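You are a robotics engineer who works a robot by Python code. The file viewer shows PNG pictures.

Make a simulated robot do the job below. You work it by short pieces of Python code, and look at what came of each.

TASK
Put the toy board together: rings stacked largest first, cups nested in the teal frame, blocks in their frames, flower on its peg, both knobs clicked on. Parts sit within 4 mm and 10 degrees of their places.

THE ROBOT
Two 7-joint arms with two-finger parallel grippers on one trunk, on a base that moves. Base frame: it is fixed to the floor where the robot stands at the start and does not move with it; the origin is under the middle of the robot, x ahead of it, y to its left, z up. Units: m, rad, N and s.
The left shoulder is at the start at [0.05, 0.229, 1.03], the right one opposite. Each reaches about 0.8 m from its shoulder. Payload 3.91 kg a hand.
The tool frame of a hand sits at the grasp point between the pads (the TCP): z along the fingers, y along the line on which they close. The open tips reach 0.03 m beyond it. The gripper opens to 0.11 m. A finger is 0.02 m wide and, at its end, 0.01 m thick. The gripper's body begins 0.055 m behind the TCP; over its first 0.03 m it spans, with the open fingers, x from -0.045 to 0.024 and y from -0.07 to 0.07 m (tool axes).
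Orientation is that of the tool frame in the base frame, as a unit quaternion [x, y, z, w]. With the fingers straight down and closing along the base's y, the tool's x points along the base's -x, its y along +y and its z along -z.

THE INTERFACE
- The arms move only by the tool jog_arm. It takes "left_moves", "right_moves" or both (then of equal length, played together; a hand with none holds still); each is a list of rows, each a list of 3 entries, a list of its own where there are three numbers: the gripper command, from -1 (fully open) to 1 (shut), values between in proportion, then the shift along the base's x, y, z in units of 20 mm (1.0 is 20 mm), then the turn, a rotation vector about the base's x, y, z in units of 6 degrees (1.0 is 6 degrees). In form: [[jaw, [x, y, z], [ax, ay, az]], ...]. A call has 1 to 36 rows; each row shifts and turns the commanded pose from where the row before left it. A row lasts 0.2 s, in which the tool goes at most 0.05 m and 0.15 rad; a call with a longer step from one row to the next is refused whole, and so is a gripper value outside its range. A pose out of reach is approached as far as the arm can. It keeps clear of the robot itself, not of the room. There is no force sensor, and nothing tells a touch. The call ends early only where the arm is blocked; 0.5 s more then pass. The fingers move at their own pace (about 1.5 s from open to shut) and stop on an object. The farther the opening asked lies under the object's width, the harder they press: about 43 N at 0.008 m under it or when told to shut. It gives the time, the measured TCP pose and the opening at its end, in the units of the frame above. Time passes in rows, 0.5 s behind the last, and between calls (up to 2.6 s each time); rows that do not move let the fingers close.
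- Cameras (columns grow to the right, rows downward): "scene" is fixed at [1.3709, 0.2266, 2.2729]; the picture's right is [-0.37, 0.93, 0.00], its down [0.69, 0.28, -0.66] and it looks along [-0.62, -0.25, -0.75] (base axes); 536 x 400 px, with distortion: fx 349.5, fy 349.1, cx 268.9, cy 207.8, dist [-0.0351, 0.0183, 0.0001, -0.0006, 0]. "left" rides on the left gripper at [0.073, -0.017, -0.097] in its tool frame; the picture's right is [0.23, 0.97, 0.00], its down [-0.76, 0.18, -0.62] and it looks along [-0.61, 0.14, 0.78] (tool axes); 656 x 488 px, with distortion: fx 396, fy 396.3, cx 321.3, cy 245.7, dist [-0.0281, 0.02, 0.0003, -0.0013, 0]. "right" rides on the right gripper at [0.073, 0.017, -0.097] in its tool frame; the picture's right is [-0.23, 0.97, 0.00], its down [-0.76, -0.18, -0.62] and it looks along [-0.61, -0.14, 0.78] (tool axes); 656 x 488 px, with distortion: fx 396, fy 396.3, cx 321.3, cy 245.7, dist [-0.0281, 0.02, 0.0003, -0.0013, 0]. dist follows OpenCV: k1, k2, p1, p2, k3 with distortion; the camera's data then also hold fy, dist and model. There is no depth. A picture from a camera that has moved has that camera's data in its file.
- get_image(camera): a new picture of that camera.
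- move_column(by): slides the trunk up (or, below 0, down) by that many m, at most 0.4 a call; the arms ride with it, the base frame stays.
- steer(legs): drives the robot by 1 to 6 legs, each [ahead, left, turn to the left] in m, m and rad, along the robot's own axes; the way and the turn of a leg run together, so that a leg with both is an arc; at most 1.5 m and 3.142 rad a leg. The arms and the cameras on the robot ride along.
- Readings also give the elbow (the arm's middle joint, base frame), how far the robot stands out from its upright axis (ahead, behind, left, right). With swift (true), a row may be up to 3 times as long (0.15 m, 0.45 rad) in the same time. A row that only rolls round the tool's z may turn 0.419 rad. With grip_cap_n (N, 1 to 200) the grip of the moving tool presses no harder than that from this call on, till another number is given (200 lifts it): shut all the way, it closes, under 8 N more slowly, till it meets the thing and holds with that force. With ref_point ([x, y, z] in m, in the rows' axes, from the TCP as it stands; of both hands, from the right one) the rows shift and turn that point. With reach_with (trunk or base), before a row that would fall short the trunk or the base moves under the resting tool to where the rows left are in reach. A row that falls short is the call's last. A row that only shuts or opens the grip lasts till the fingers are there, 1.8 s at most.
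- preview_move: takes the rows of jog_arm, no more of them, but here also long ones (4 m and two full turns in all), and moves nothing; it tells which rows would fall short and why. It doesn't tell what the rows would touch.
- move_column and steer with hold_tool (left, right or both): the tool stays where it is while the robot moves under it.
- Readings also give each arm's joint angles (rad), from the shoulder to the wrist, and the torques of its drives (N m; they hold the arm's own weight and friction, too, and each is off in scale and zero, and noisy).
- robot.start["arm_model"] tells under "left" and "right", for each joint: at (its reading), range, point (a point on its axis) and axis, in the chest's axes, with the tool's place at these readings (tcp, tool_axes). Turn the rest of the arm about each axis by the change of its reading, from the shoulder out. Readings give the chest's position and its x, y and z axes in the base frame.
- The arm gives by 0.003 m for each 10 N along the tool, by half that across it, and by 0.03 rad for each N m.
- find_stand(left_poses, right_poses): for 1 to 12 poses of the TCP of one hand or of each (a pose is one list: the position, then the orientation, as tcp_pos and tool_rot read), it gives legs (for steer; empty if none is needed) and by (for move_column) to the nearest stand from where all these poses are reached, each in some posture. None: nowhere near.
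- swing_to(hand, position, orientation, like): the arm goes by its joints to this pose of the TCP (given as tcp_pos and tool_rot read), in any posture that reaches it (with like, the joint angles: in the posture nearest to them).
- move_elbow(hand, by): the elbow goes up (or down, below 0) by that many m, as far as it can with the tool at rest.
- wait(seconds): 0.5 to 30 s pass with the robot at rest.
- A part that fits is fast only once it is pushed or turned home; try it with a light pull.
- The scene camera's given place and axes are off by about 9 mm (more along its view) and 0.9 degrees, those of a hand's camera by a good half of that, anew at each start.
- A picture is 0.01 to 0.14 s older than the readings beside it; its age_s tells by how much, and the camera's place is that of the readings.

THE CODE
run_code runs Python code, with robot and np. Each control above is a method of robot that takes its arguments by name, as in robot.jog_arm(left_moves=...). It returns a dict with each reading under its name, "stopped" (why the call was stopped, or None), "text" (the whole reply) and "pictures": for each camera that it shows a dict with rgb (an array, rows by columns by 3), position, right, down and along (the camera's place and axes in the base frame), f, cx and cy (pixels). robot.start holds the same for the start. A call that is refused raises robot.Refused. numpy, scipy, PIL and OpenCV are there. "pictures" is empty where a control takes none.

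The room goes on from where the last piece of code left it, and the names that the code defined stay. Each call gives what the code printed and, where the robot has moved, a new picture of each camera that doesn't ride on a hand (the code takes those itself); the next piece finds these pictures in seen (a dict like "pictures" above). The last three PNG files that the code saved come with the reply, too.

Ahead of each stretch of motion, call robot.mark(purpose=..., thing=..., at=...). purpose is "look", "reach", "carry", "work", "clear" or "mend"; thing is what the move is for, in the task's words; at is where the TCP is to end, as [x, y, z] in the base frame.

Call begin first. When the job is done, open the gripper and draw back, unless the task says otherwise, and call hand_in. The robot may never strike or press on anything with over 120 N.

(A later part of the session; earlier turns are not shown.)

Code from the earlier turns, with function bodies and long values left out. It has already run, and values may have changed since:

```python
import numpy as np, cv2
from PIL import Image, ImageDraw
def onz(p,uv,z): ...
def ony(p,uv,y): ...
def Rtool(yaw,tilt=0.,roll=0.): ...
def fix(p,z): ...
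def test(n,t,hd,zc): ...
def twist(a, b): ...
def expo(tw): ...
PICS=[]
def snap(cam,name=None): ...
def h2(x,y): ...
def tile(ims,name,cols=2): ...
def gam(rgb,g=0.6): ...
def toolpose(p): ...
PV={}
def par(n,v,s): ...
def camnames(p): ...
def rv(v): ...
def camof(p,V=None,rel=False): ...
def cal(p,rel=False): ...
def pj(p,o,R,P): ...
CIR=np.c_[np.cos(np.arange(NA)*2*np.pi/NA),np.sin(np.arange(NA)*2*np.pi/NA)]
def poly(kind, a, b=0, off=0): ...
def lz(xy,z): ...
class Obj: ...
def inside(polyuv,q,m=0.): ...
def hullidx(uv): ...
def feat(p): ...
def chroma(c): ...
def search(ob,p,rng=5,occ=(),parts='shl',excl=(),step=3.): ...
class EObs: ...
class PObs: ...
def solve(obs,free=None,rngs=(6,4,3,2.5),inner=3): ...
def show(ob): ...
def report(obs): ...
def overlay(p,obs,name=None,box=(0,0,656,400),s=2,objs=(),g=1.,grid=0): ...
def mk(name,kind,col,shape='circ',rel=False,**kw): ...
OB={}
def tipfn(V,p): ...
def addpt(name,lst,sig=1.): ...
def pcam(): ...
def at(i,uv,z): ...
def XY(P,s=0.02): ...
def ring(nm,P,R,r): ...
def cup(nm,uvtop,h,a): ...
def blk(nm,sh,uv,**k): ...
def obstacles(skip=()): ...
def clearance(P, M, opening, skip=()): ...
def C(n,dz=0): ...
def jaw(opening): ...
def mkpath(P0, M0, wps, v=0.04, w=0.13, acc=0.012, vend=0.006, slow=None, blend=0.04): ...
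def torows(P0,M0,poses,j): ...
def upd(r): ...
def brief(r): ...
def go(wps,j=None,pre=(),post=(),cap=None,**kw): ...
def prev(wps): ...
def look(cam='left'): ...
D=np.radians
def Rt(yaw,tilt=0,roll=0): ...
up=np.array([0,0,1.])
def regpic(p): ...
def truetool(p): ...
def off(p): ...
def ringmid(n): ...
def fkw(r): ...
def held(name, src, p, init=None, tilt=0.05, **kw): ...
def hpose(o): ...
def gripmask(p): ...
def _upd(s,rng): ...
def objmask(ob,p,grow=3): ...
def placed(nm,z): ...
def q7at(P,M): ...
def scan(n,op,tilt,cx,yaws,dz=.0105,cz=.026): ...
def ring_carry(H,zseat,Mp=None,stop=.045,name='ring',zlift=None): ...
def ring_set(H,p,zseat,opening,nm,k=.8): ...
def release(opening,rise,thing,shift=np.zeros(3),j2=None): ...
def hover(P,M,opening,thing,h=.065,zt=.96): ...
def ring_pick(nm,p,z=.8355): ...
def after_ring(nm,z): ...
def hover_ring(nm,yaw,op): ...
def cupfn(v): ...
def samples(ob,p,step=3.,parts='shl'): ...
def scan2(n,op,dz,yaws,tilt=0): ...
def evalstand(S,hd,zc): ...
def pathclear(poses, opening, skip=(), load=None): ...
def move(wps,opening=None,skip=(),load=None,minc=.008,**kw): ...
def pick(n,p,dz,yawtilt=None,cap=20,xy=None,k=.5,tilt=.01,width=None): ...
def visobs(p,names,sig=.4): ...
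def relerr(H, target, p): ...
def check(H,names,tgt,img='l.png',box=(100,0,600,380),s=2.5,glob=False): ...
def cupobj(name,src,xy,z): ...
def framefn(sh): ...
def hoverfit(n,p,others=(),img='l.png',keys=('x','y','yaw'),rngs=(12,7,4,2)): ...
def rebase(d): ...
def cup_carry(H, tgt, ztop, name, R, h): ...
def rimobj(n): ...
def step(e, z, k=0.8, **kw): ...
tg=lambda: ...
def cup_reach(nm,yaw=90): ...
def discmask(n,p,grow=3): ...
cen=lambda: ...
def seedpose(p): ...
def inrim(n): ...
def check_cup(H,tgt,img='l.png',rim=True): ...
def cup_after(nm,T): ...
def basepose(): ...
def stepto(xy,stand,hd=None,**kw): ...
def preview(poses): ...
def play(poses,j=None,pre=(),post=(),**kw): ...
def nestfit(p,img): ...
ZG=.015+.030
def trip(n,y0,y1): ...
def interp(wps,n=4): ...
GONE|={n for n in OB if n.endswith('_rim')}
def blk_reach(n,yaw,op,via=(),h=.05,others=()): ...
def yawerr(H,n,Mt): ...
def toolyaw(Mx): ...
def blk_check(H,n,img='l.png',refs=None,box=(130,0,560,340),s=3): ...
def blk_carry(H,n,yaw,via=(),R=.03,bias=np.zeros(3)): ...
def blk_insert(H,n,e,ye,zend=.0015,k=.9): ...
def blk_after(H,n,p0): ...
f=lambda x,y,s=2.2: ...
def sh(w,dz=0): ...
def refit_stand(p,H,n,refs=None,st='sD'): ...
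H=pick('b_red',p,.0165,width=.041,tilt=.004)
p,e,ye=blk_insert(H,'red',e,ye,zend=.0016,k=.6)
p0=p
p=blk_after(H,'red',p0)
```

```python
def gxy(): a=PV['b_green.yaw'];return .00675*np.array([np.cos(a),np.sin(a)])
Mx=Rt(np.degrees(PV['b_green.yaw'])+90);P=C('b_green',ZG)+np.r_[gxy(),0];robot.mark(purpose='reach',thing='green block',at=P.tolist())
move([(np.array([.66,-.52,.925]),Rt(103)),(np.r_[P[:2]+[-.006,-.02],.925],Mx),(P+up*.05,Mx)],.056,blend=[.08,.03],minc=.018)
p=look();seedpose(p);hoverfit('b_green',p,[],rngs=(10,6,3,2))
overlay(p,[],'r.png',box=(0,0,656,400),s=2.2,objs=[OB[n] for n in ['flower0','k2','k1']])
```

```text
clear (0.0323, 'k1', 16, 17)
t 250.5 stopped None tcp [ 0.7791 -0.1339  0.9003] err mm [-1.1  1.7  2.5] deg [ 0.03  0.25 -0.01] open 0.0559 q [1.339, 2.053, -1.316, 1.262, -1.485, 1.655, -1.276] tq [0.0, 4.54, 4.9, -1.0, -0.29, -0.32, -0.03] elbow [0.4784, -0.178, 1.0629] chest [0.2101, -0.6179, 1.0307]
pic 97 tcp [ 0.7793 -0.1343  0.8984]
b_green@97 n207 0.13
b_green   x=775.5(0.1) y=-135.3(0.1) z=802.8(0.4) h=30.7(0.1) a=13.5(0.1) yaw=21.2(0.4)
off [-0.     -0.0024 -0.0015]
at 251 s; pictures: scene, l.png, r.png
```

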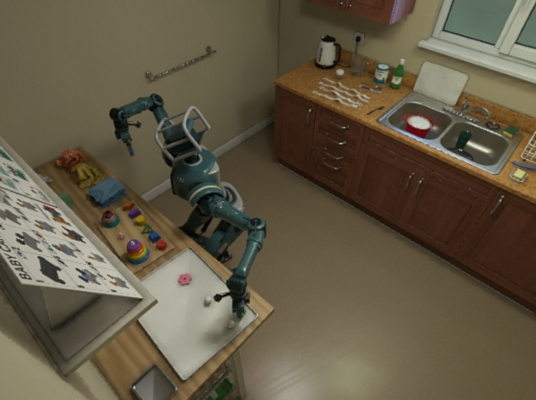

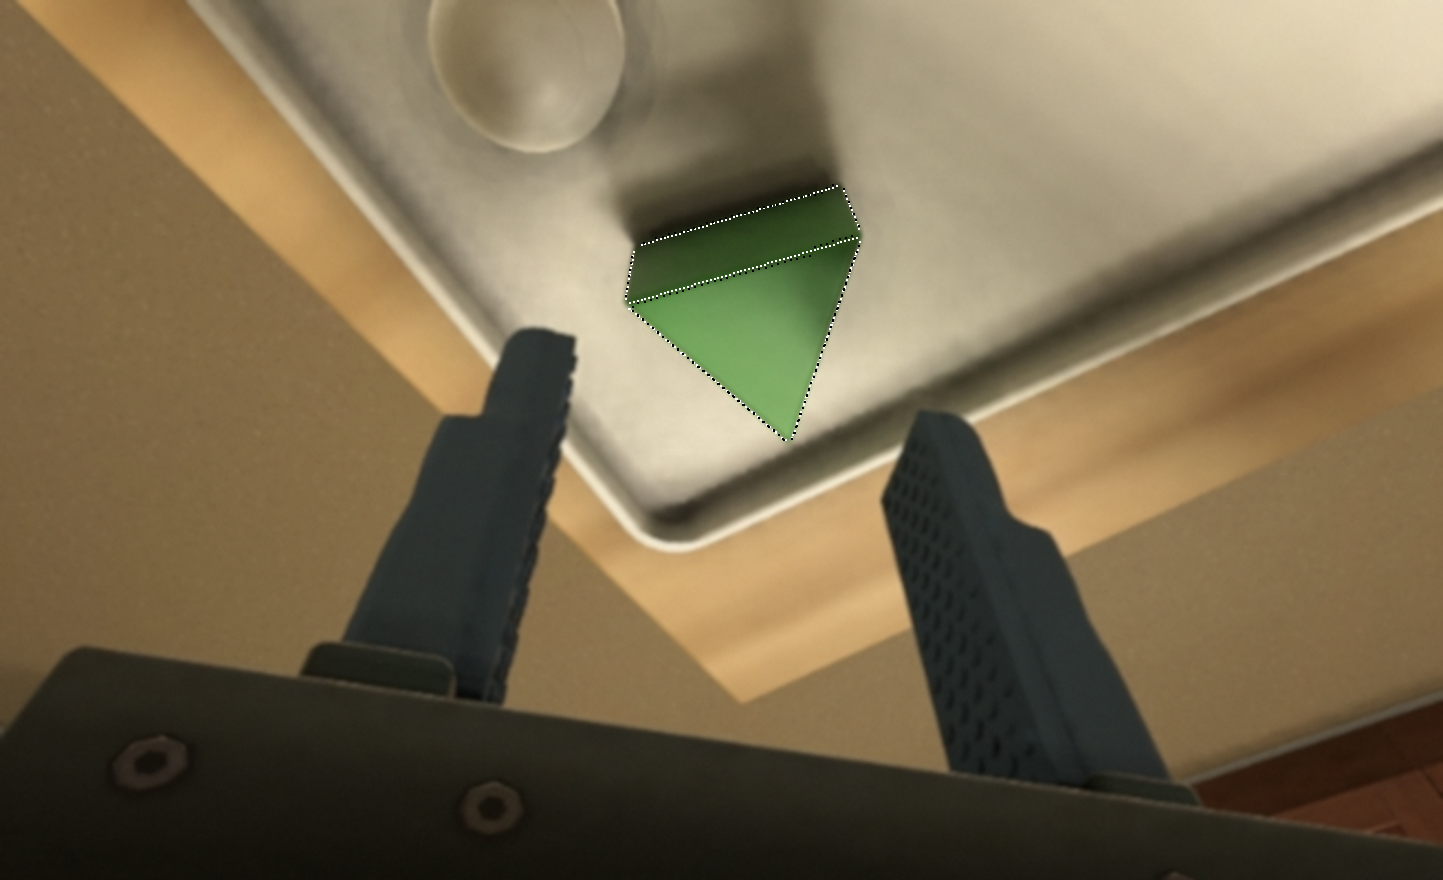

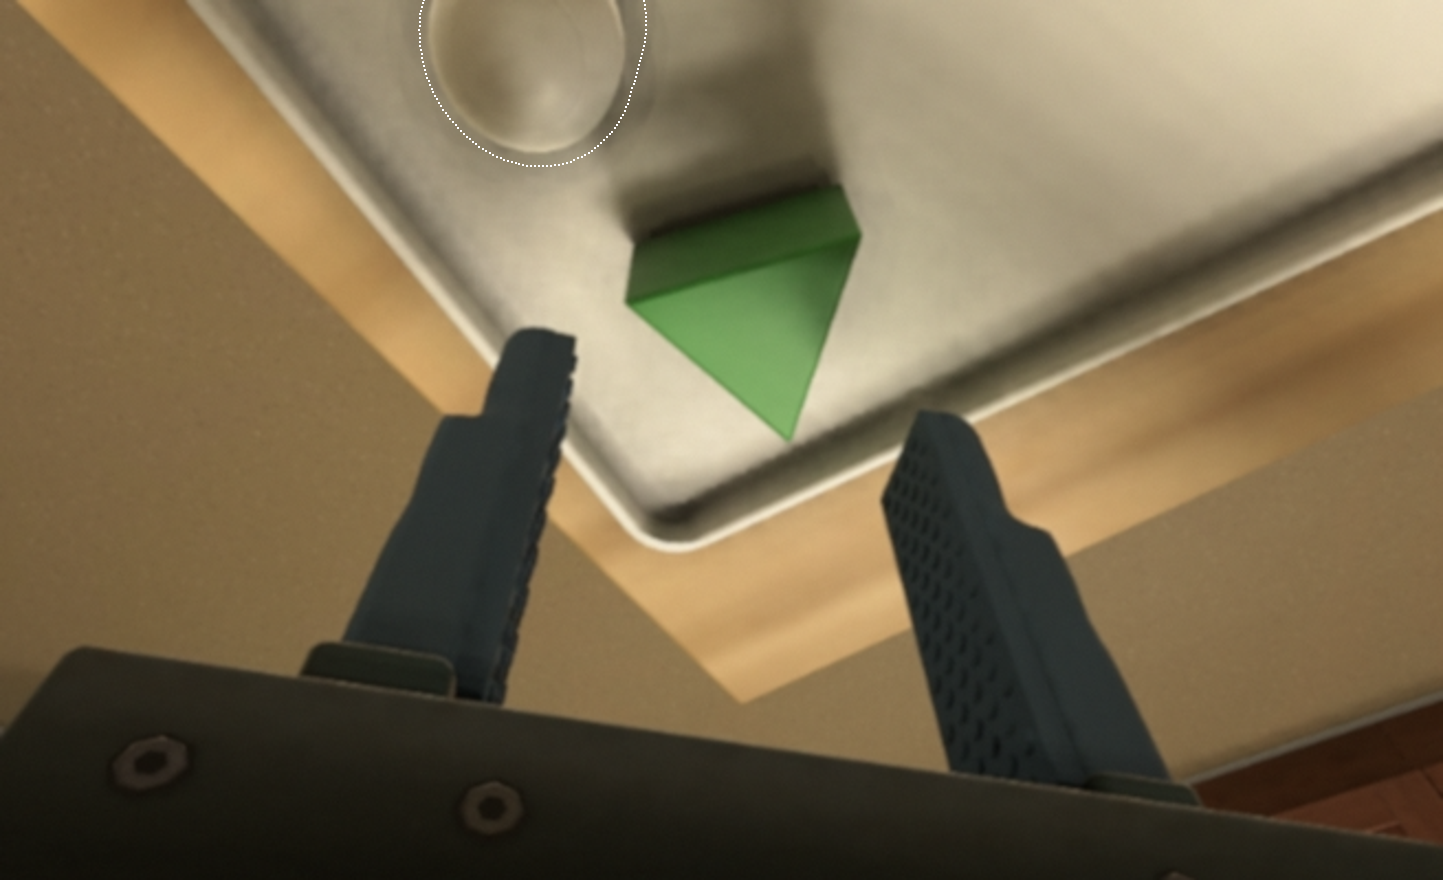

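```python
H=pick('b_green',p,.0168,xy=gxy(),width=.040,tilt=.004)
print(hpose(H)[0],yawerr(H,'green',Rt(63.1)))
```

```text
clear (0.0125, 'k1', 2, 5)
t 253.2 stopped None tcp [ 0.7831 -0.1339  0.8493] err mm [1.4 0.1 1.1] deg [ 0.03  0.25 -0.01] open 0.0411 q [1.381, 2.042, -1.482, 1.269, -1.466, 1.522, -1.274] tq [-0.08, 3.73, 4.59, -2.32, -0.19, -0.23, -0.08] elbow [0.4864, -0.1794, 1.0501] chest [0.2094, -0.6161, 1.0272]
pic 98 tcp [ 0.7823 -0.1357  0.851 ]
hb_green  x=1.6(0.3) y=7.3(0.2) z=-47.7(0.4) h=30.7(0.1) a=13.5(0.1) yaw=-90.1(0.3) rx=-0.2(0.2) ry=0.1(0.2)
hb_green@98 n191 0.25
[-0.0016  0.0073  0.0477] -0.006826298564924116
at 253 s; pictures: scene, r.png
```

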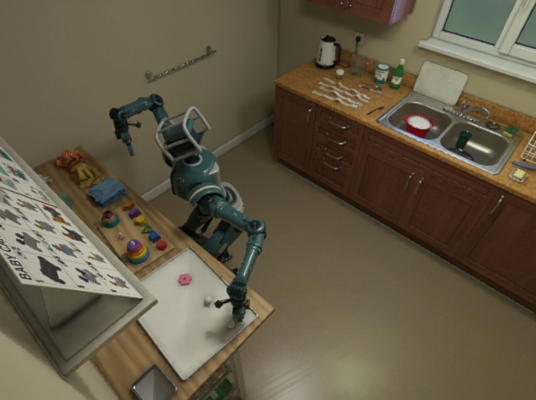

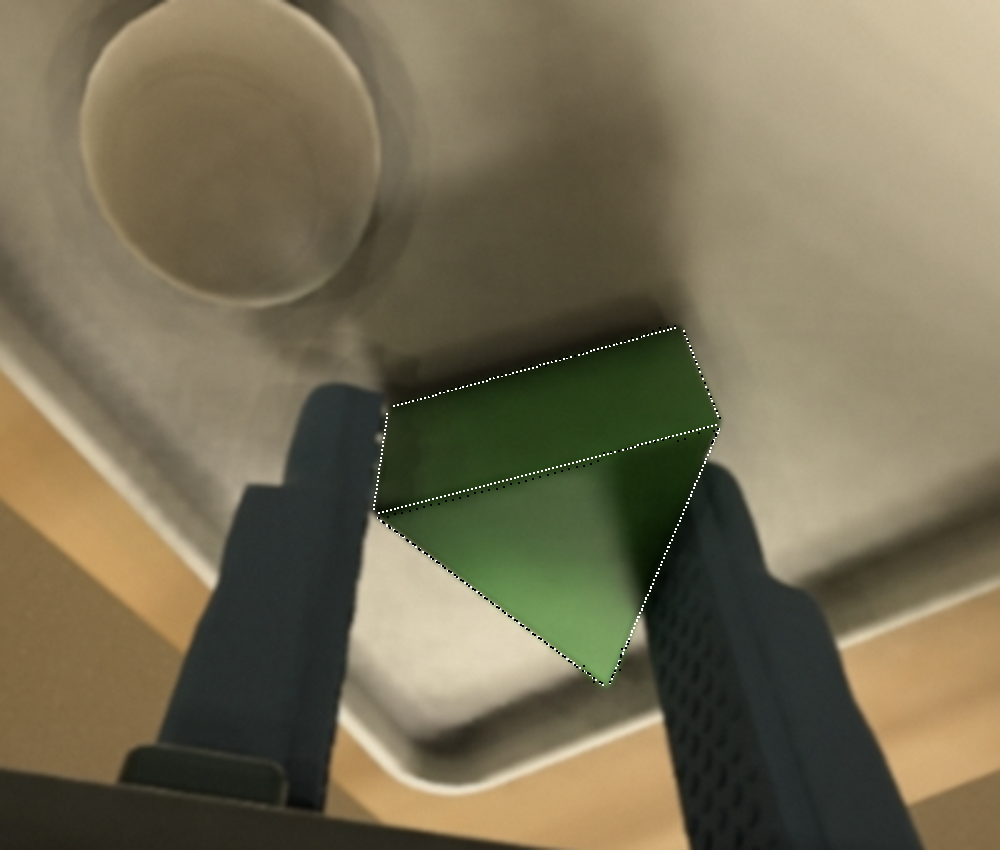

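```python
p,e,ye=blk_carry(H,'green',63.1,via=[(np.array([.635,-.58,.918]),Rt(80))],R=.03)
```

```text
clear (0.0098, 'f_green', 23, 24)
t 258.4 stopped None tcp [ 0.529  -0.7974  0.8842] err mm [-0.8 -0.4  1.7] deg [-0.1  -0.06  0.24] open 0.0411 q [1.599, 0.511, -1.443, 2.035, -1.487, 1.686, 0.192] tq [12.85, 0.32, 4.57, -1.13, -0.35, -0.26, -0.06] elbow [0.6966, -0.5481, 1.037] chest [0.2094, -0.6161, 1.0273]
pic 99 tcp [ 0.5296 -0.7982  0.8841]
hb_green@99 n189 0.21 | f_blue@99 n26 0.78 | f_green@99 n106 0.69 | f_yellow@99 n46 1.89
part - place, mm [ 0.9 -2.1 23.5] yaw 0.5 off [-0.9  1.4 -0.8] dpose [ 0.1 -1.  -0.8]
at 258 s; pictures: scene, l.png
```

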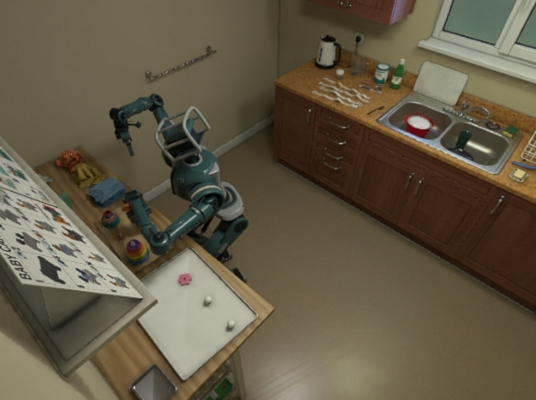

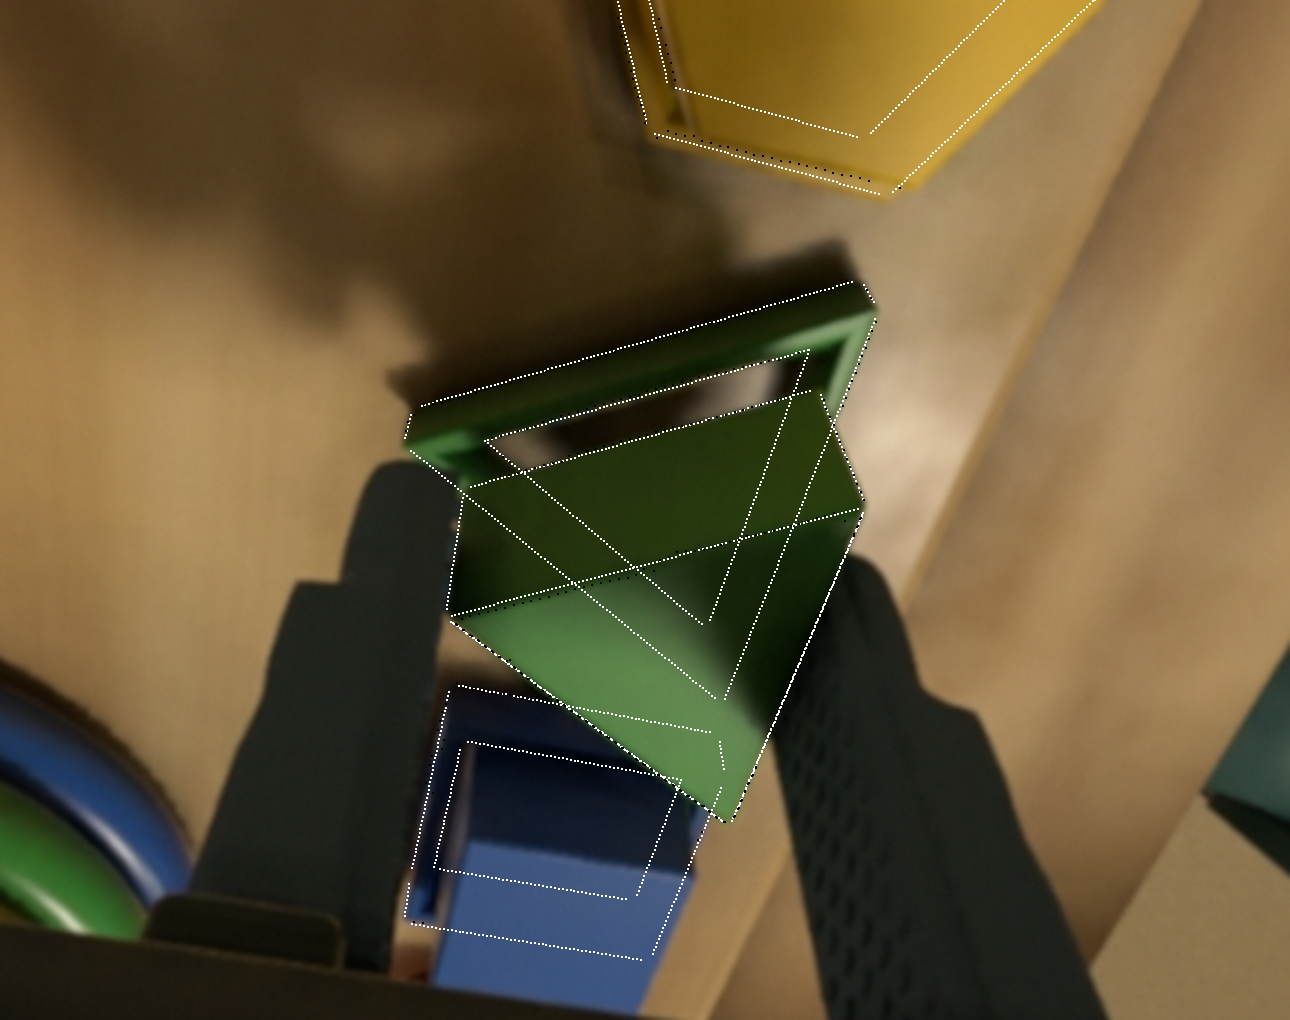

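```python
p,e,ye=blk_insert(H,'green',e,ye,zend=.002,k=.7)
```

```text
t 259.5 stopped None tcp [ 0.5288 -0.7951  0.8622] err mm [-0.4  0.4  1.3] deg [-0.1  -0.06  0.49] open 0.0411 q [1.559, 0.52, -1.477, 2.056, -1.539, 1.655, 0.199] tq [12.73, 0.31, 4.51, -1.62, -0.25, -0.25, -0.13] elbow [0.6961, -0.5485, 1.0271] chest [0.2094, -0.6161, 1.0272]
pic 100 tcp [ 0.5289 -0.7951  0.8619]
hb_green@100 n159 0.25 | f_blue@100 n36 0.24 | f_green@100 n67 0.17 | f_yellow@100 n61 2.32
part - place, mm [-0.3  1.7  0.2] yaw 0.4 off [-0.3  0.7 -0.6] dpose [-0.4 -1.9 -0.3]
at 260 s; pictures: scene, r.png
```

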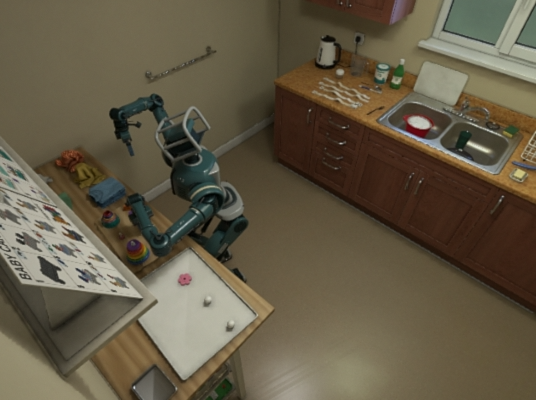

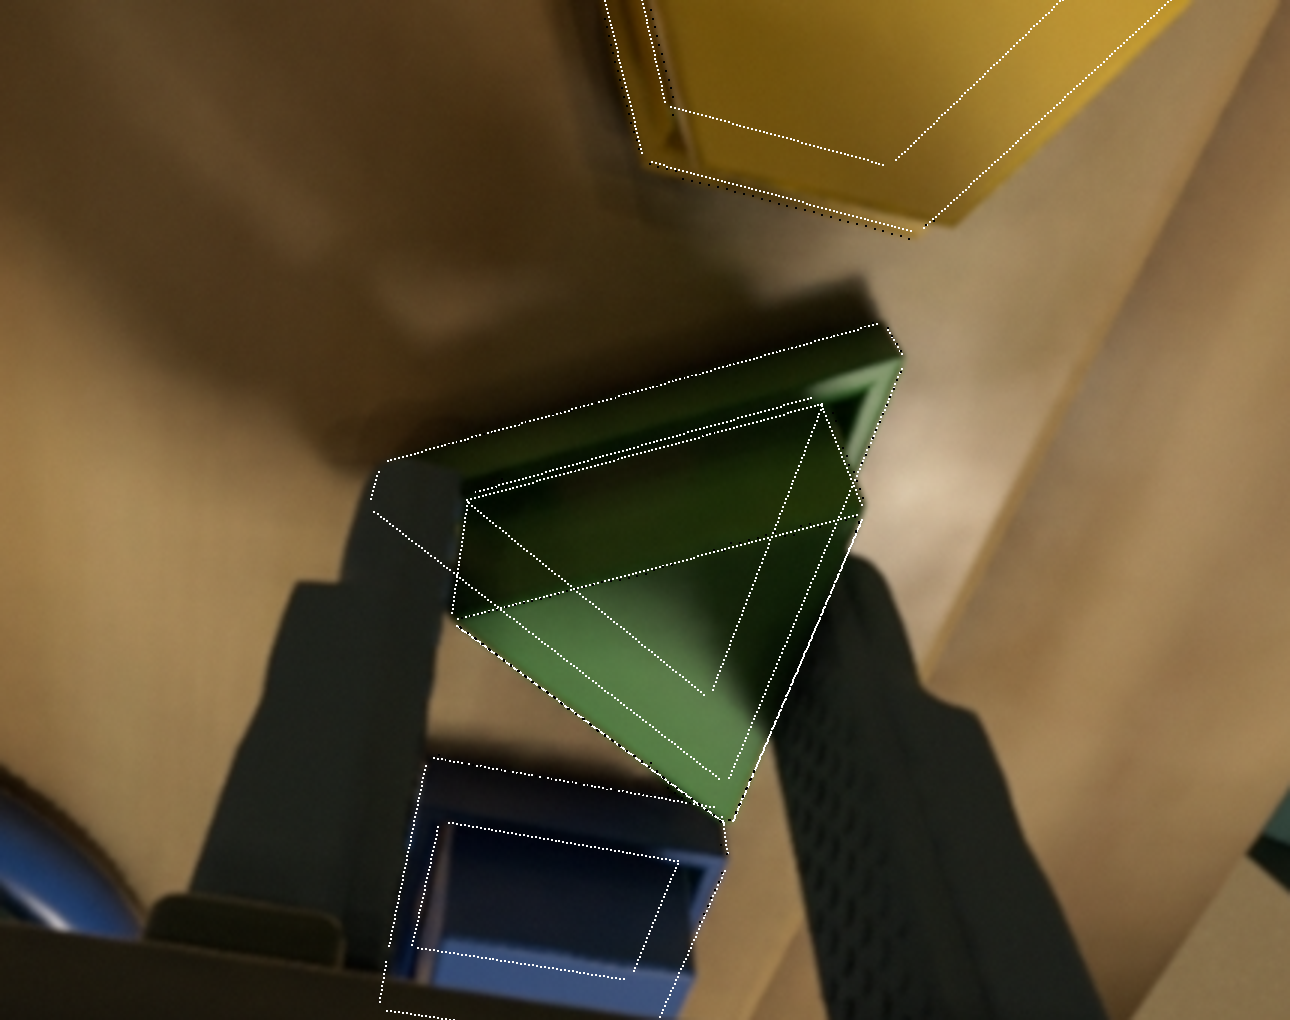

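```python
p0=p
release(.055,.05,'green block')
p=blk_after(H,'green',p0)
ims=[]
for i in (37,44,56,71,75,85):
    q=PICS[i];o,R=camof(q,None,False);uv=pj(q,o,R,C('flower0',.007)[None])[0];print(i,uv,np.linalg.norm(C('flower0')-o))
    u,v=uv.round().astype(int);ims.append(Image.fromarray(q['rgb']).crop((u-80,v-80,u+80,v+80)).resize((480,480),Image.BICUBIC))
tile(ims,'a.png',3)
```

```text
t 261.0 stopped None tcp [ 0.5259 -0.7961  0.9118] err mm [-3.3 -0.6  0.9] deg [-0.1  -0.06  0.49] open 0.0552 q [1.644, 0.504, -1.396, 2.026, -1.421, 1.731, 0.202] tq [12.61, 1.28, 4.53, -1.5, -0.33, -0.22, -0.06] elbow [0.6937, -0.5504, 1.0494] chest [0.2094, -0.6161, 1.0272]
pic 101 tcp [ 0.528  -0.795   0.9132]
f_red@101 n23 0.22 | f_blue@101 n63 0.73 | f_green@101 n64 1.41 | f_yellow@101 n31 0.82 | p_green@101 n96 0.17
green from its place, mm [-0.1  2.   0. ] yaw 0.5
37 [327.9281 274.3526] 0.2715951345403585
44 [471.6301 183.3084] 0.253694769850069
56 [606.589   93.7274] 0.272615431157348
71 [165.752   27.1159] 0.1473358242548175
75 [124.1415 171.0264] 0.23519954294467016
85 [181.1803 253.5197] 0.27992297989461906
at 261 s; pictures: scene, l.png, a.png
```

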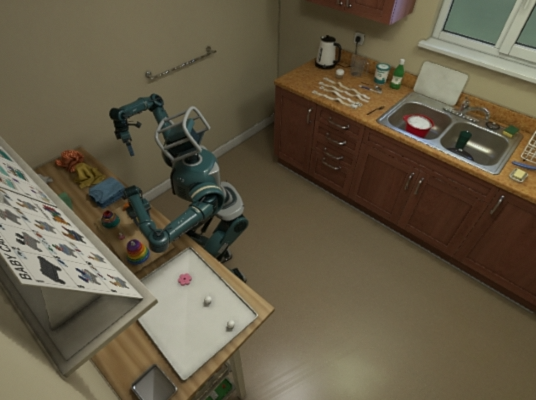

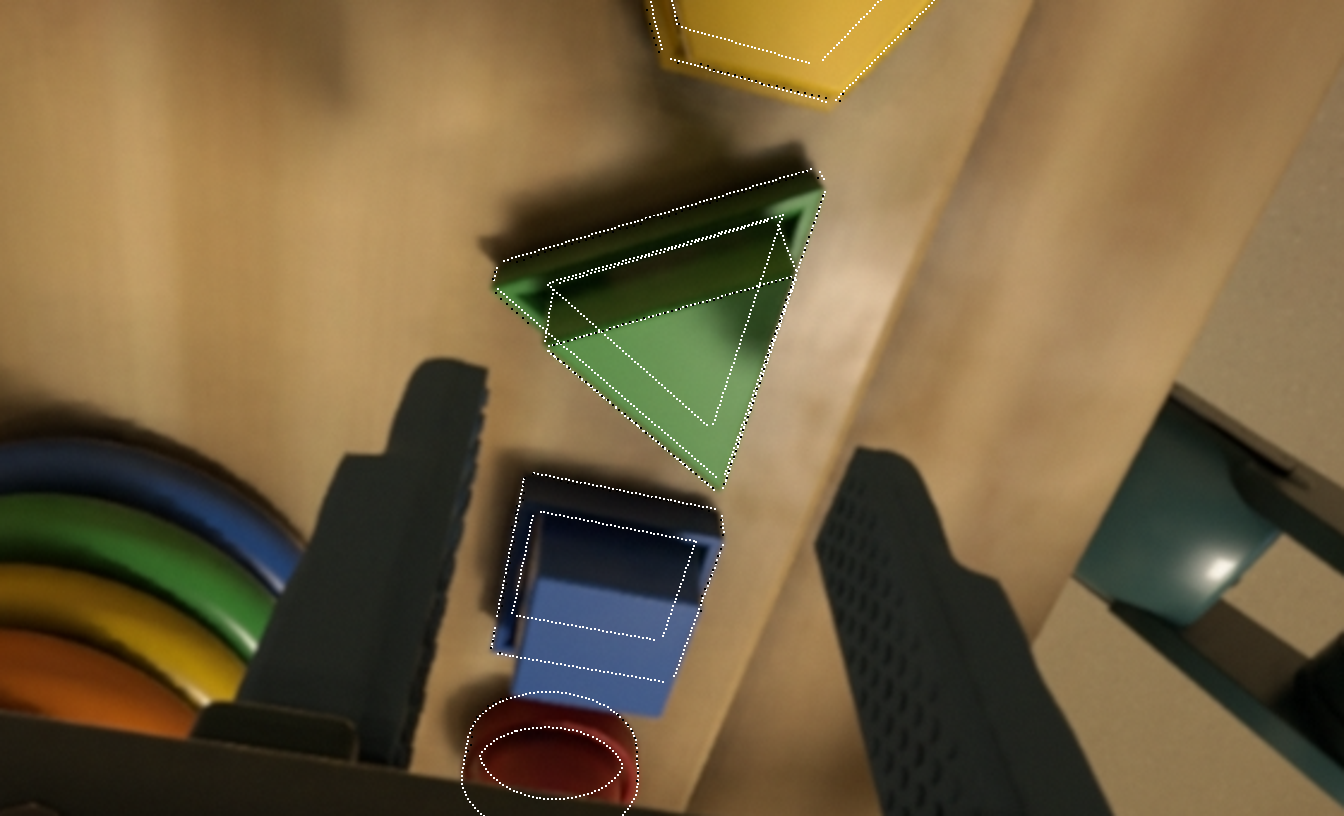

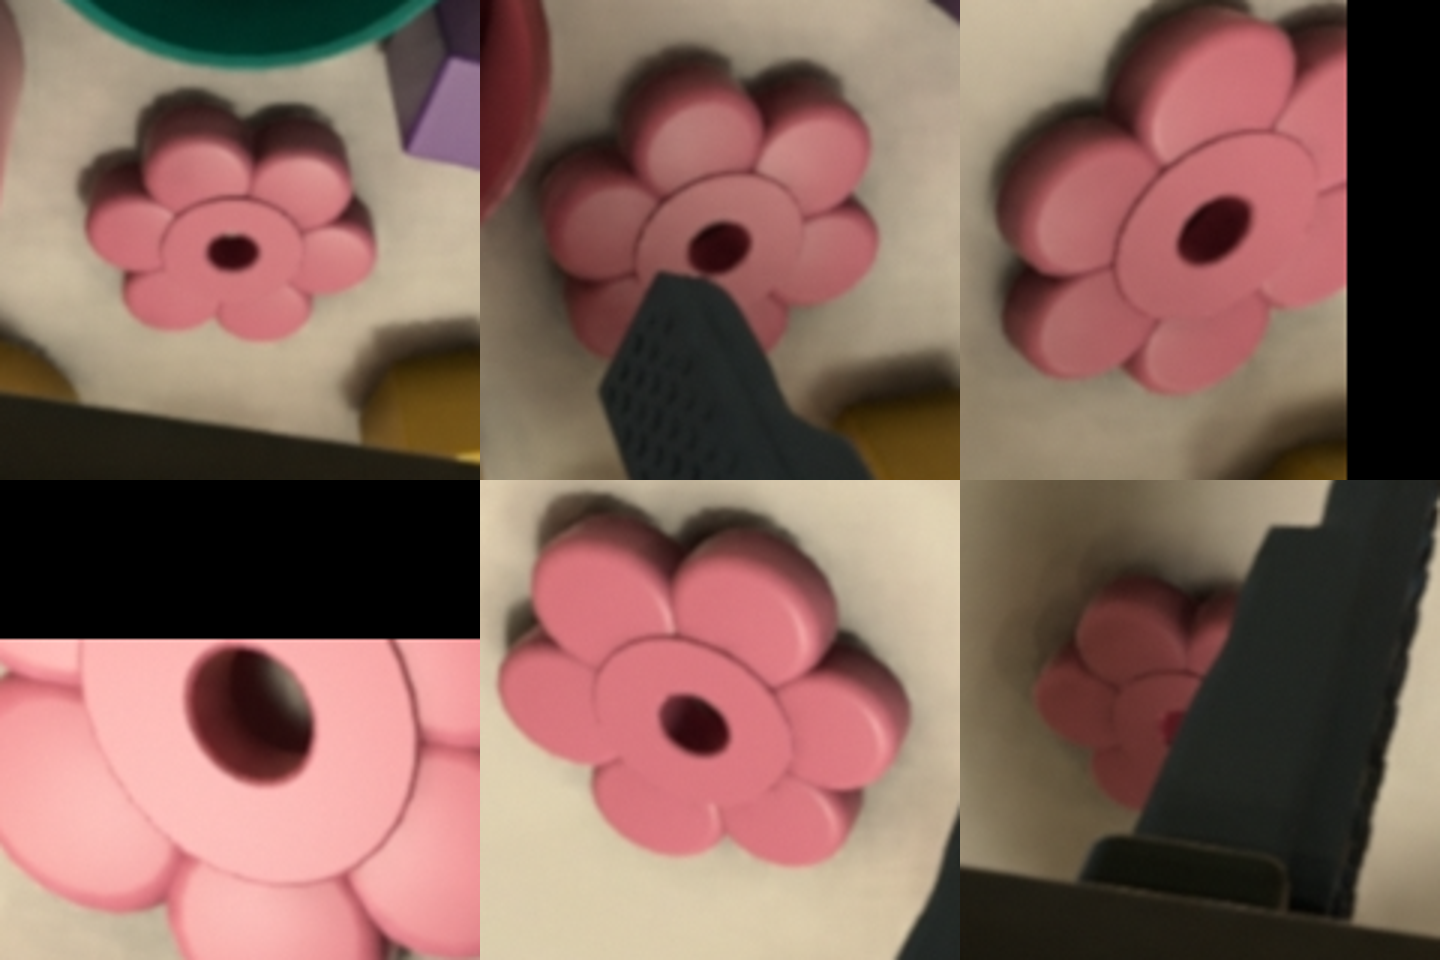

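```python
def flfn(v):
    L=[];sil=[];e=v['e']
    for k in range(6):
        c=v['rc']*np.array([np.cos(k*np.pi/3),np.sin(k*np.pi/3)]);n=len(L);hp=v['h']-.0005
        L+=[lz(c+CIR*(v['rp']-e),0),lz(c+CIR*(v['rp']-.3*e),.3*e),lz(c+CIR*v['rp'],e),lz(c+CIR*v['rp'],hp-e),lz(c+CIR*(v['rp']-.3*e),hp-.3*e),lz(c+CIR*(v['rp']-e),hp)];sil.append(list(range(n,n+6)))
    L.append(lz(CIR*.016,v['h']));sil.append([len(L)-1])
    L.append(lz(CIR*v['rh'],v['h']))
    return L,sil,[],[len(L)-1]
# first guess from the hole centre and a petal tip
pts={37:(233,252),44:(719-480,248),56:(1214-960,231),75:(694-480,724-480)}
obs=[]
for i,(a,b_) in pts.items():
    q=PICS[i];o,R=camof(q,None,False);u,v=pj(q,o,R,C('flower0',.007)[None])[0].round()
    obs.append((q,np.array([u-80+a/3-.5,v-80+b_/3-.5])))
for z in (.816,.819,.822): print(z,[onz(q,uv,z).round(4) for q,uv in obs])
q=PICS[37];o,R=camof(q,None,False);u,v=pj(q,o,R,C('flower0',.007)[None])[0].round()
cc=onz(q,obs[0][1],.818)
for a,b_ in ((198,175),(302,190),(335,260),(265,310),(170,298),(128,232)):
    d=onz(q,np.array([u-80+a/3-.5,v-80+b_/3-.5]),.818)-cc;print(np.linalg.norm(d).round(4),np.degrees(np.arctan2(d[1],d[0])).round(1))
```

```text
0.816 [array([ 0.7042, -0.4604,  0.816 ]), array([ 0.7032, -0.4595,  0.816 ]), array([ 0.7042, -0.4615,  0.816 ]), array([ 0.7029, -0.4607,  0.816 ])]
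0.819 [array([ 0.705 , -0.4631,  0.819 ]), array([ 0.7048, -0.4609,  0.819 ]), array([ 0.7065, -0.4619,  0.819 ]), array([ 0.7015, -0.4626,  0.819 ])]
0.822 [array([ 0.7057, -0.4658,  0.822 ]), array([ 0.7065, -0.4623,  0.822 ]), array([ 0.7088, -0.4623,  0.822 ]), array([ 0.7001, -0.4645,  0.822 ])]
0.0228 -56.0
0.0226 -113.8
0.0225 -171.0
0.0194 127.6
0.0199 60.2
0.0233 0.6
at 261 s; pictures: none, as the robot has not moved
```

```python
names=dict(x=par('flower.x',.7036,.003),y=par('flower.y',-.4605,.003),z='zt2',h=par('flower.h',.0135,.003),rc=par('flower.rc',.022,.002),rp=par('flower.rp',.012,.002),e=par('flower.e',.002,.0003),rh=par('flower.rh',.0058,.001),yaw=par('flower.yaw',D(4),.1))
FL=Obj('flower','custom',names,(205,105,115));FL.fn=flfn;OB['flower']=FL;GONE.add('flower0')
fo=[EObs(FL,PICS[i],.5) for i in (37,44,56,71,75)]
solve(fo,free=lambda m:m.startswith('flower.'),rngs=(5,3,2));report(fo);show(FL)
def mini(o,w=80,s=3,objs=(),cen=None):
    q=o.p;oo,R=camof(q,None,o.ob.rel);u,v=pj(q,oo,R,(np.vstack(o.ob.geo(None,q)[0]).mean(0))[None])[0].round().astype(int)
    u=int(np.clip(u,w,656-w));v=int(np.clip(v,w,488-w))
    return overlay(q,[o],None,box=(u-w,v-w,u+w,v+w),s=s,objs=objs)
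tile([mini(o) for o in fo],'a.png',3)
```

```text
flower@37 n33 1.18 | flower@44 n23 1.04 | flower@56 n37 1.08 | flower@71 n37 0.72 | flower@75 n49 1.43
flower    x=704.4(0.1) y=-460.4(0.1) z=802.8(0.4) h=14.6(0.3) rc=21.4(0.3) rp=11.9(0.2) e=2.2(0.2) rh=4.6(0.1) yaw=6.3(0.2)
at 261 s; pictures: a.png
```

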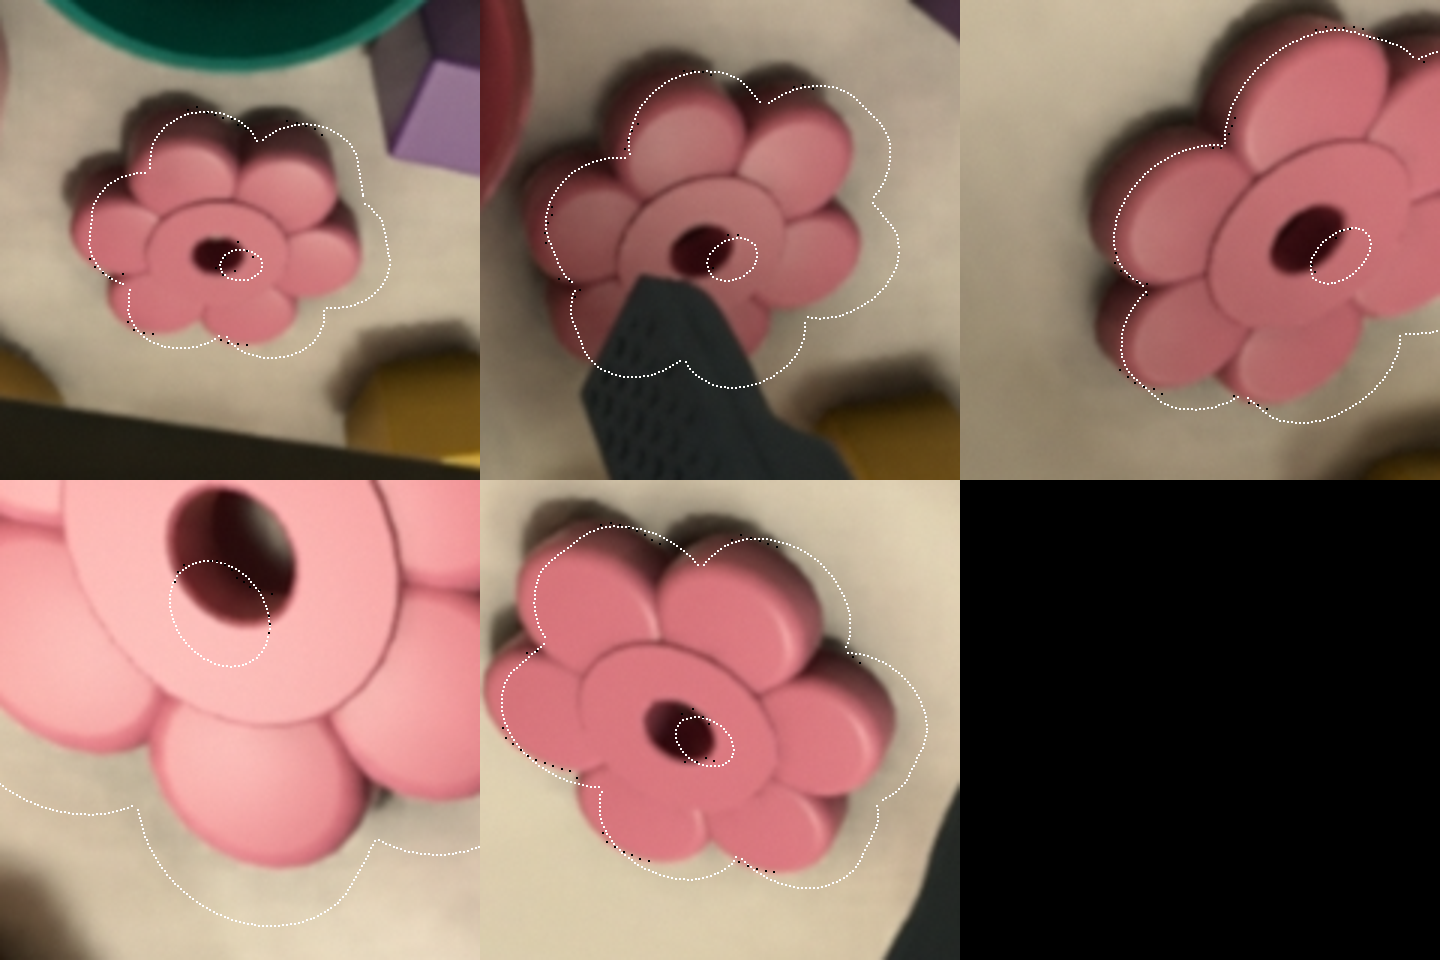

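```python
for z in (.816,.818,.820): print(z,[onz(cal(q),uv,z).round(4)[:2] for q,uv in obs])
c0=np.mean([onz(cal(q),uv,.817) for q,uv in obs],0)
for k,v_,s_ in (('x',c0[0],.003),('y',c0[1],.003),('h',.0142,.003),('rc',.022,.002),('rp',.012,.002),('e',.002,.0003),('rh',.0058,.001),('yaw',D(4),.1)): par('flower.'+k,v_,s_)
solve(fo,free=lambda m:m.startswith('flower.'),rngs=(5,3,2));report(fo);show(FL)
tile([mini(o) for o in fo],'a.png',3)
```

```text
0.816 [array([ 0.7097, -0.4607]), array([ 0.7102, -0.4601]), array([ 0.7106, -0.4612]), array([ 0.709 , -0.4609])]
0.818 [array([ 0.7103, -0.4625]), array([ 0.7114, -0.461 ]), array([ 0.7122, -0.4615]), array([ 0.7081, -0.4622])]
0.82 [array([ 0.7108, -0.4643]), array([ 0.7125, -0.4619]), array([ 0.7137, -0.4618]), array([ 0.7072, -0.4635])]
flower@37 n112 0.37 | flower@44 n111 0.93 | flower@56 n133 1.12 | flower@71 n146 0.47 | flower@75 n162 0.62
flower    x=709.8(0.1) y=-460.7(0.1) z=802.8(0.4) h=11.7(0.3) rc=20.6(0.2) rp=12.2(0.2) e=1.9(0.2) rh=5.9(0.1) yaw=5.0(0.2)
at 261 s; pictures: a.png
```

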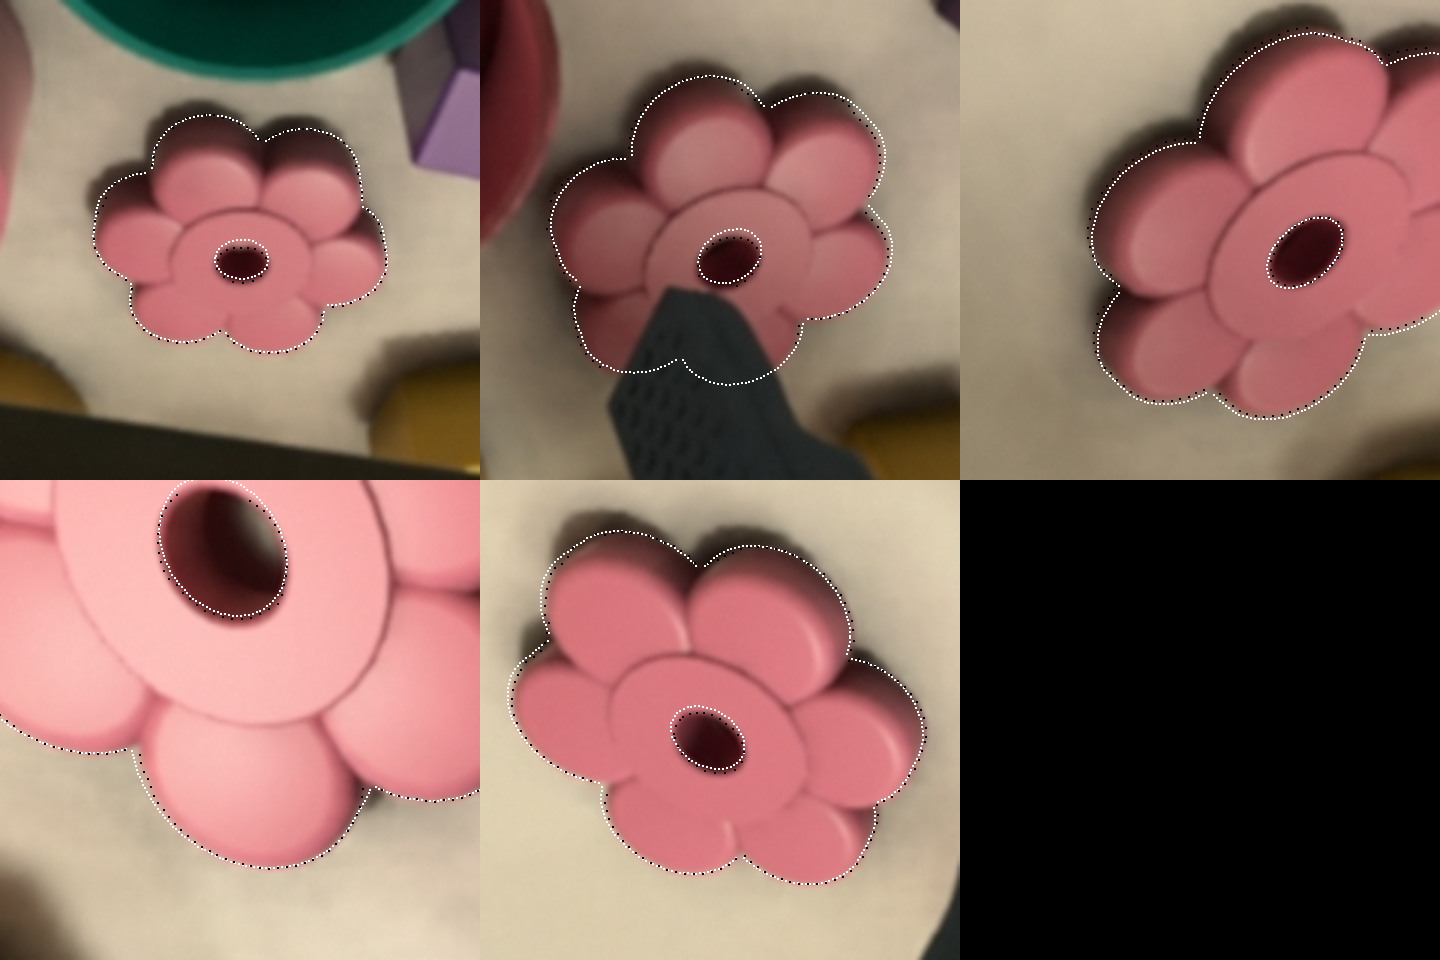

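```python
def flfn(v):
    L=[];sil=[];e=v['e'];hp=v['hp'];z0=(v['h']-hp)
    for k in range(6):
        c=v['rc']*np.array([np.cos(k*np.pi/3),np.sin(k*np.pi/3)]);n=len(L)
        L+=[lz(c+CIR*(v['rp']-e),0),lz(c+CIR*(v['rp']-.3*e),.3*e),lz(c+CIR*v['rp'],e),lz(c+CIR*v['rp'],hp-e),lz(c+CIR*(v['rp']-.3*e),hp-.3*e),lz(c+CIR*(v['rp']-e),hp)];sil.append(list(range(n,n+6)))
    L.append(lz(CIR*.016,v['h']));sil.append([len(L)-1])
    L.append(lz(CIR*v['rh'],v['h']))
    return L,sil,[],[len(L)-1]
FL.fn=flfn;FL.names['hp']=par('flower.hp',.012,.002);PV['flower.h']=.013
ids=(37,44,56,71,75)
solve(fo,free=lambda m:m.startswith('flower.') or any(m.startswith('p%d_'%i) for i in ids),rngs=(3,2,2));report(fo);show(FL)
tile([mini(o) for o in fo],'a.png',3)
ims=[]
for n,idl in (('peg',range(len(PICS))),):
    for i in idl:
        q=PICS[i]
        if 'tp' not in q: continue
        o,R=camof(q,None,False);X=C(n,.02);c=(X-o)@R
        if c[2]<.02: continue
        uv=pj(q,o,R,X[None])[0]
        if 30<uv[0]<626 and 30<uv[1]<300:
            print(i,uv.round(),np.linalg.norm(X-o).round(3));u,v=uv.round().astype(int);w=int(9/c[2]*1.2);ims.append(Image.fromarray(q['rgb']).crop((u-w,v-w,u+w,v+w)).resize((320,320),Image.BICUBIC))
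tile(ims[:20],'b.png',5)
```

```text
flower@37 n113 0.20 | flower@44 n112 0.26 | flower@56 n134 0.26 | flower@71 n164 0.26 | flower@75 n163 0.16
flower    x=709.7(0.4) y=-460.8(0.4) z=802.8(0.4) h=14.1(0.4) rc=20.6(0.2) rp=11.8(0.1) e=1.8(0.3) rh=5.8(0.1) yaw=5.1(0.2) hp=12.3(0.5)
2 [228. 159.] 0.407
3 [507. 231.] 0.499
19 [ 64. 113.] 0.293
43 [178. 268.] 0.272
46 [188. 285.] 0.272
49 [185. 280.] 0.276
52 [192. 272.] 0.285
53 [183. 291.] 0.271
55 [190. 269.] 0.28
58 [204. 255.] 0.295
59 [193. 263.] 0.287
61 [193. 256.] 0.293
64 [485.  87.] 0.298
65 [272. 284.] 0.375
66 [208. 241.] 0.306
67 [200. 247.] 0.298
68 [182. 289.] 0.268
69 [202. 246.] 0.3
at 261 s; pictures: a.png, b.png
```

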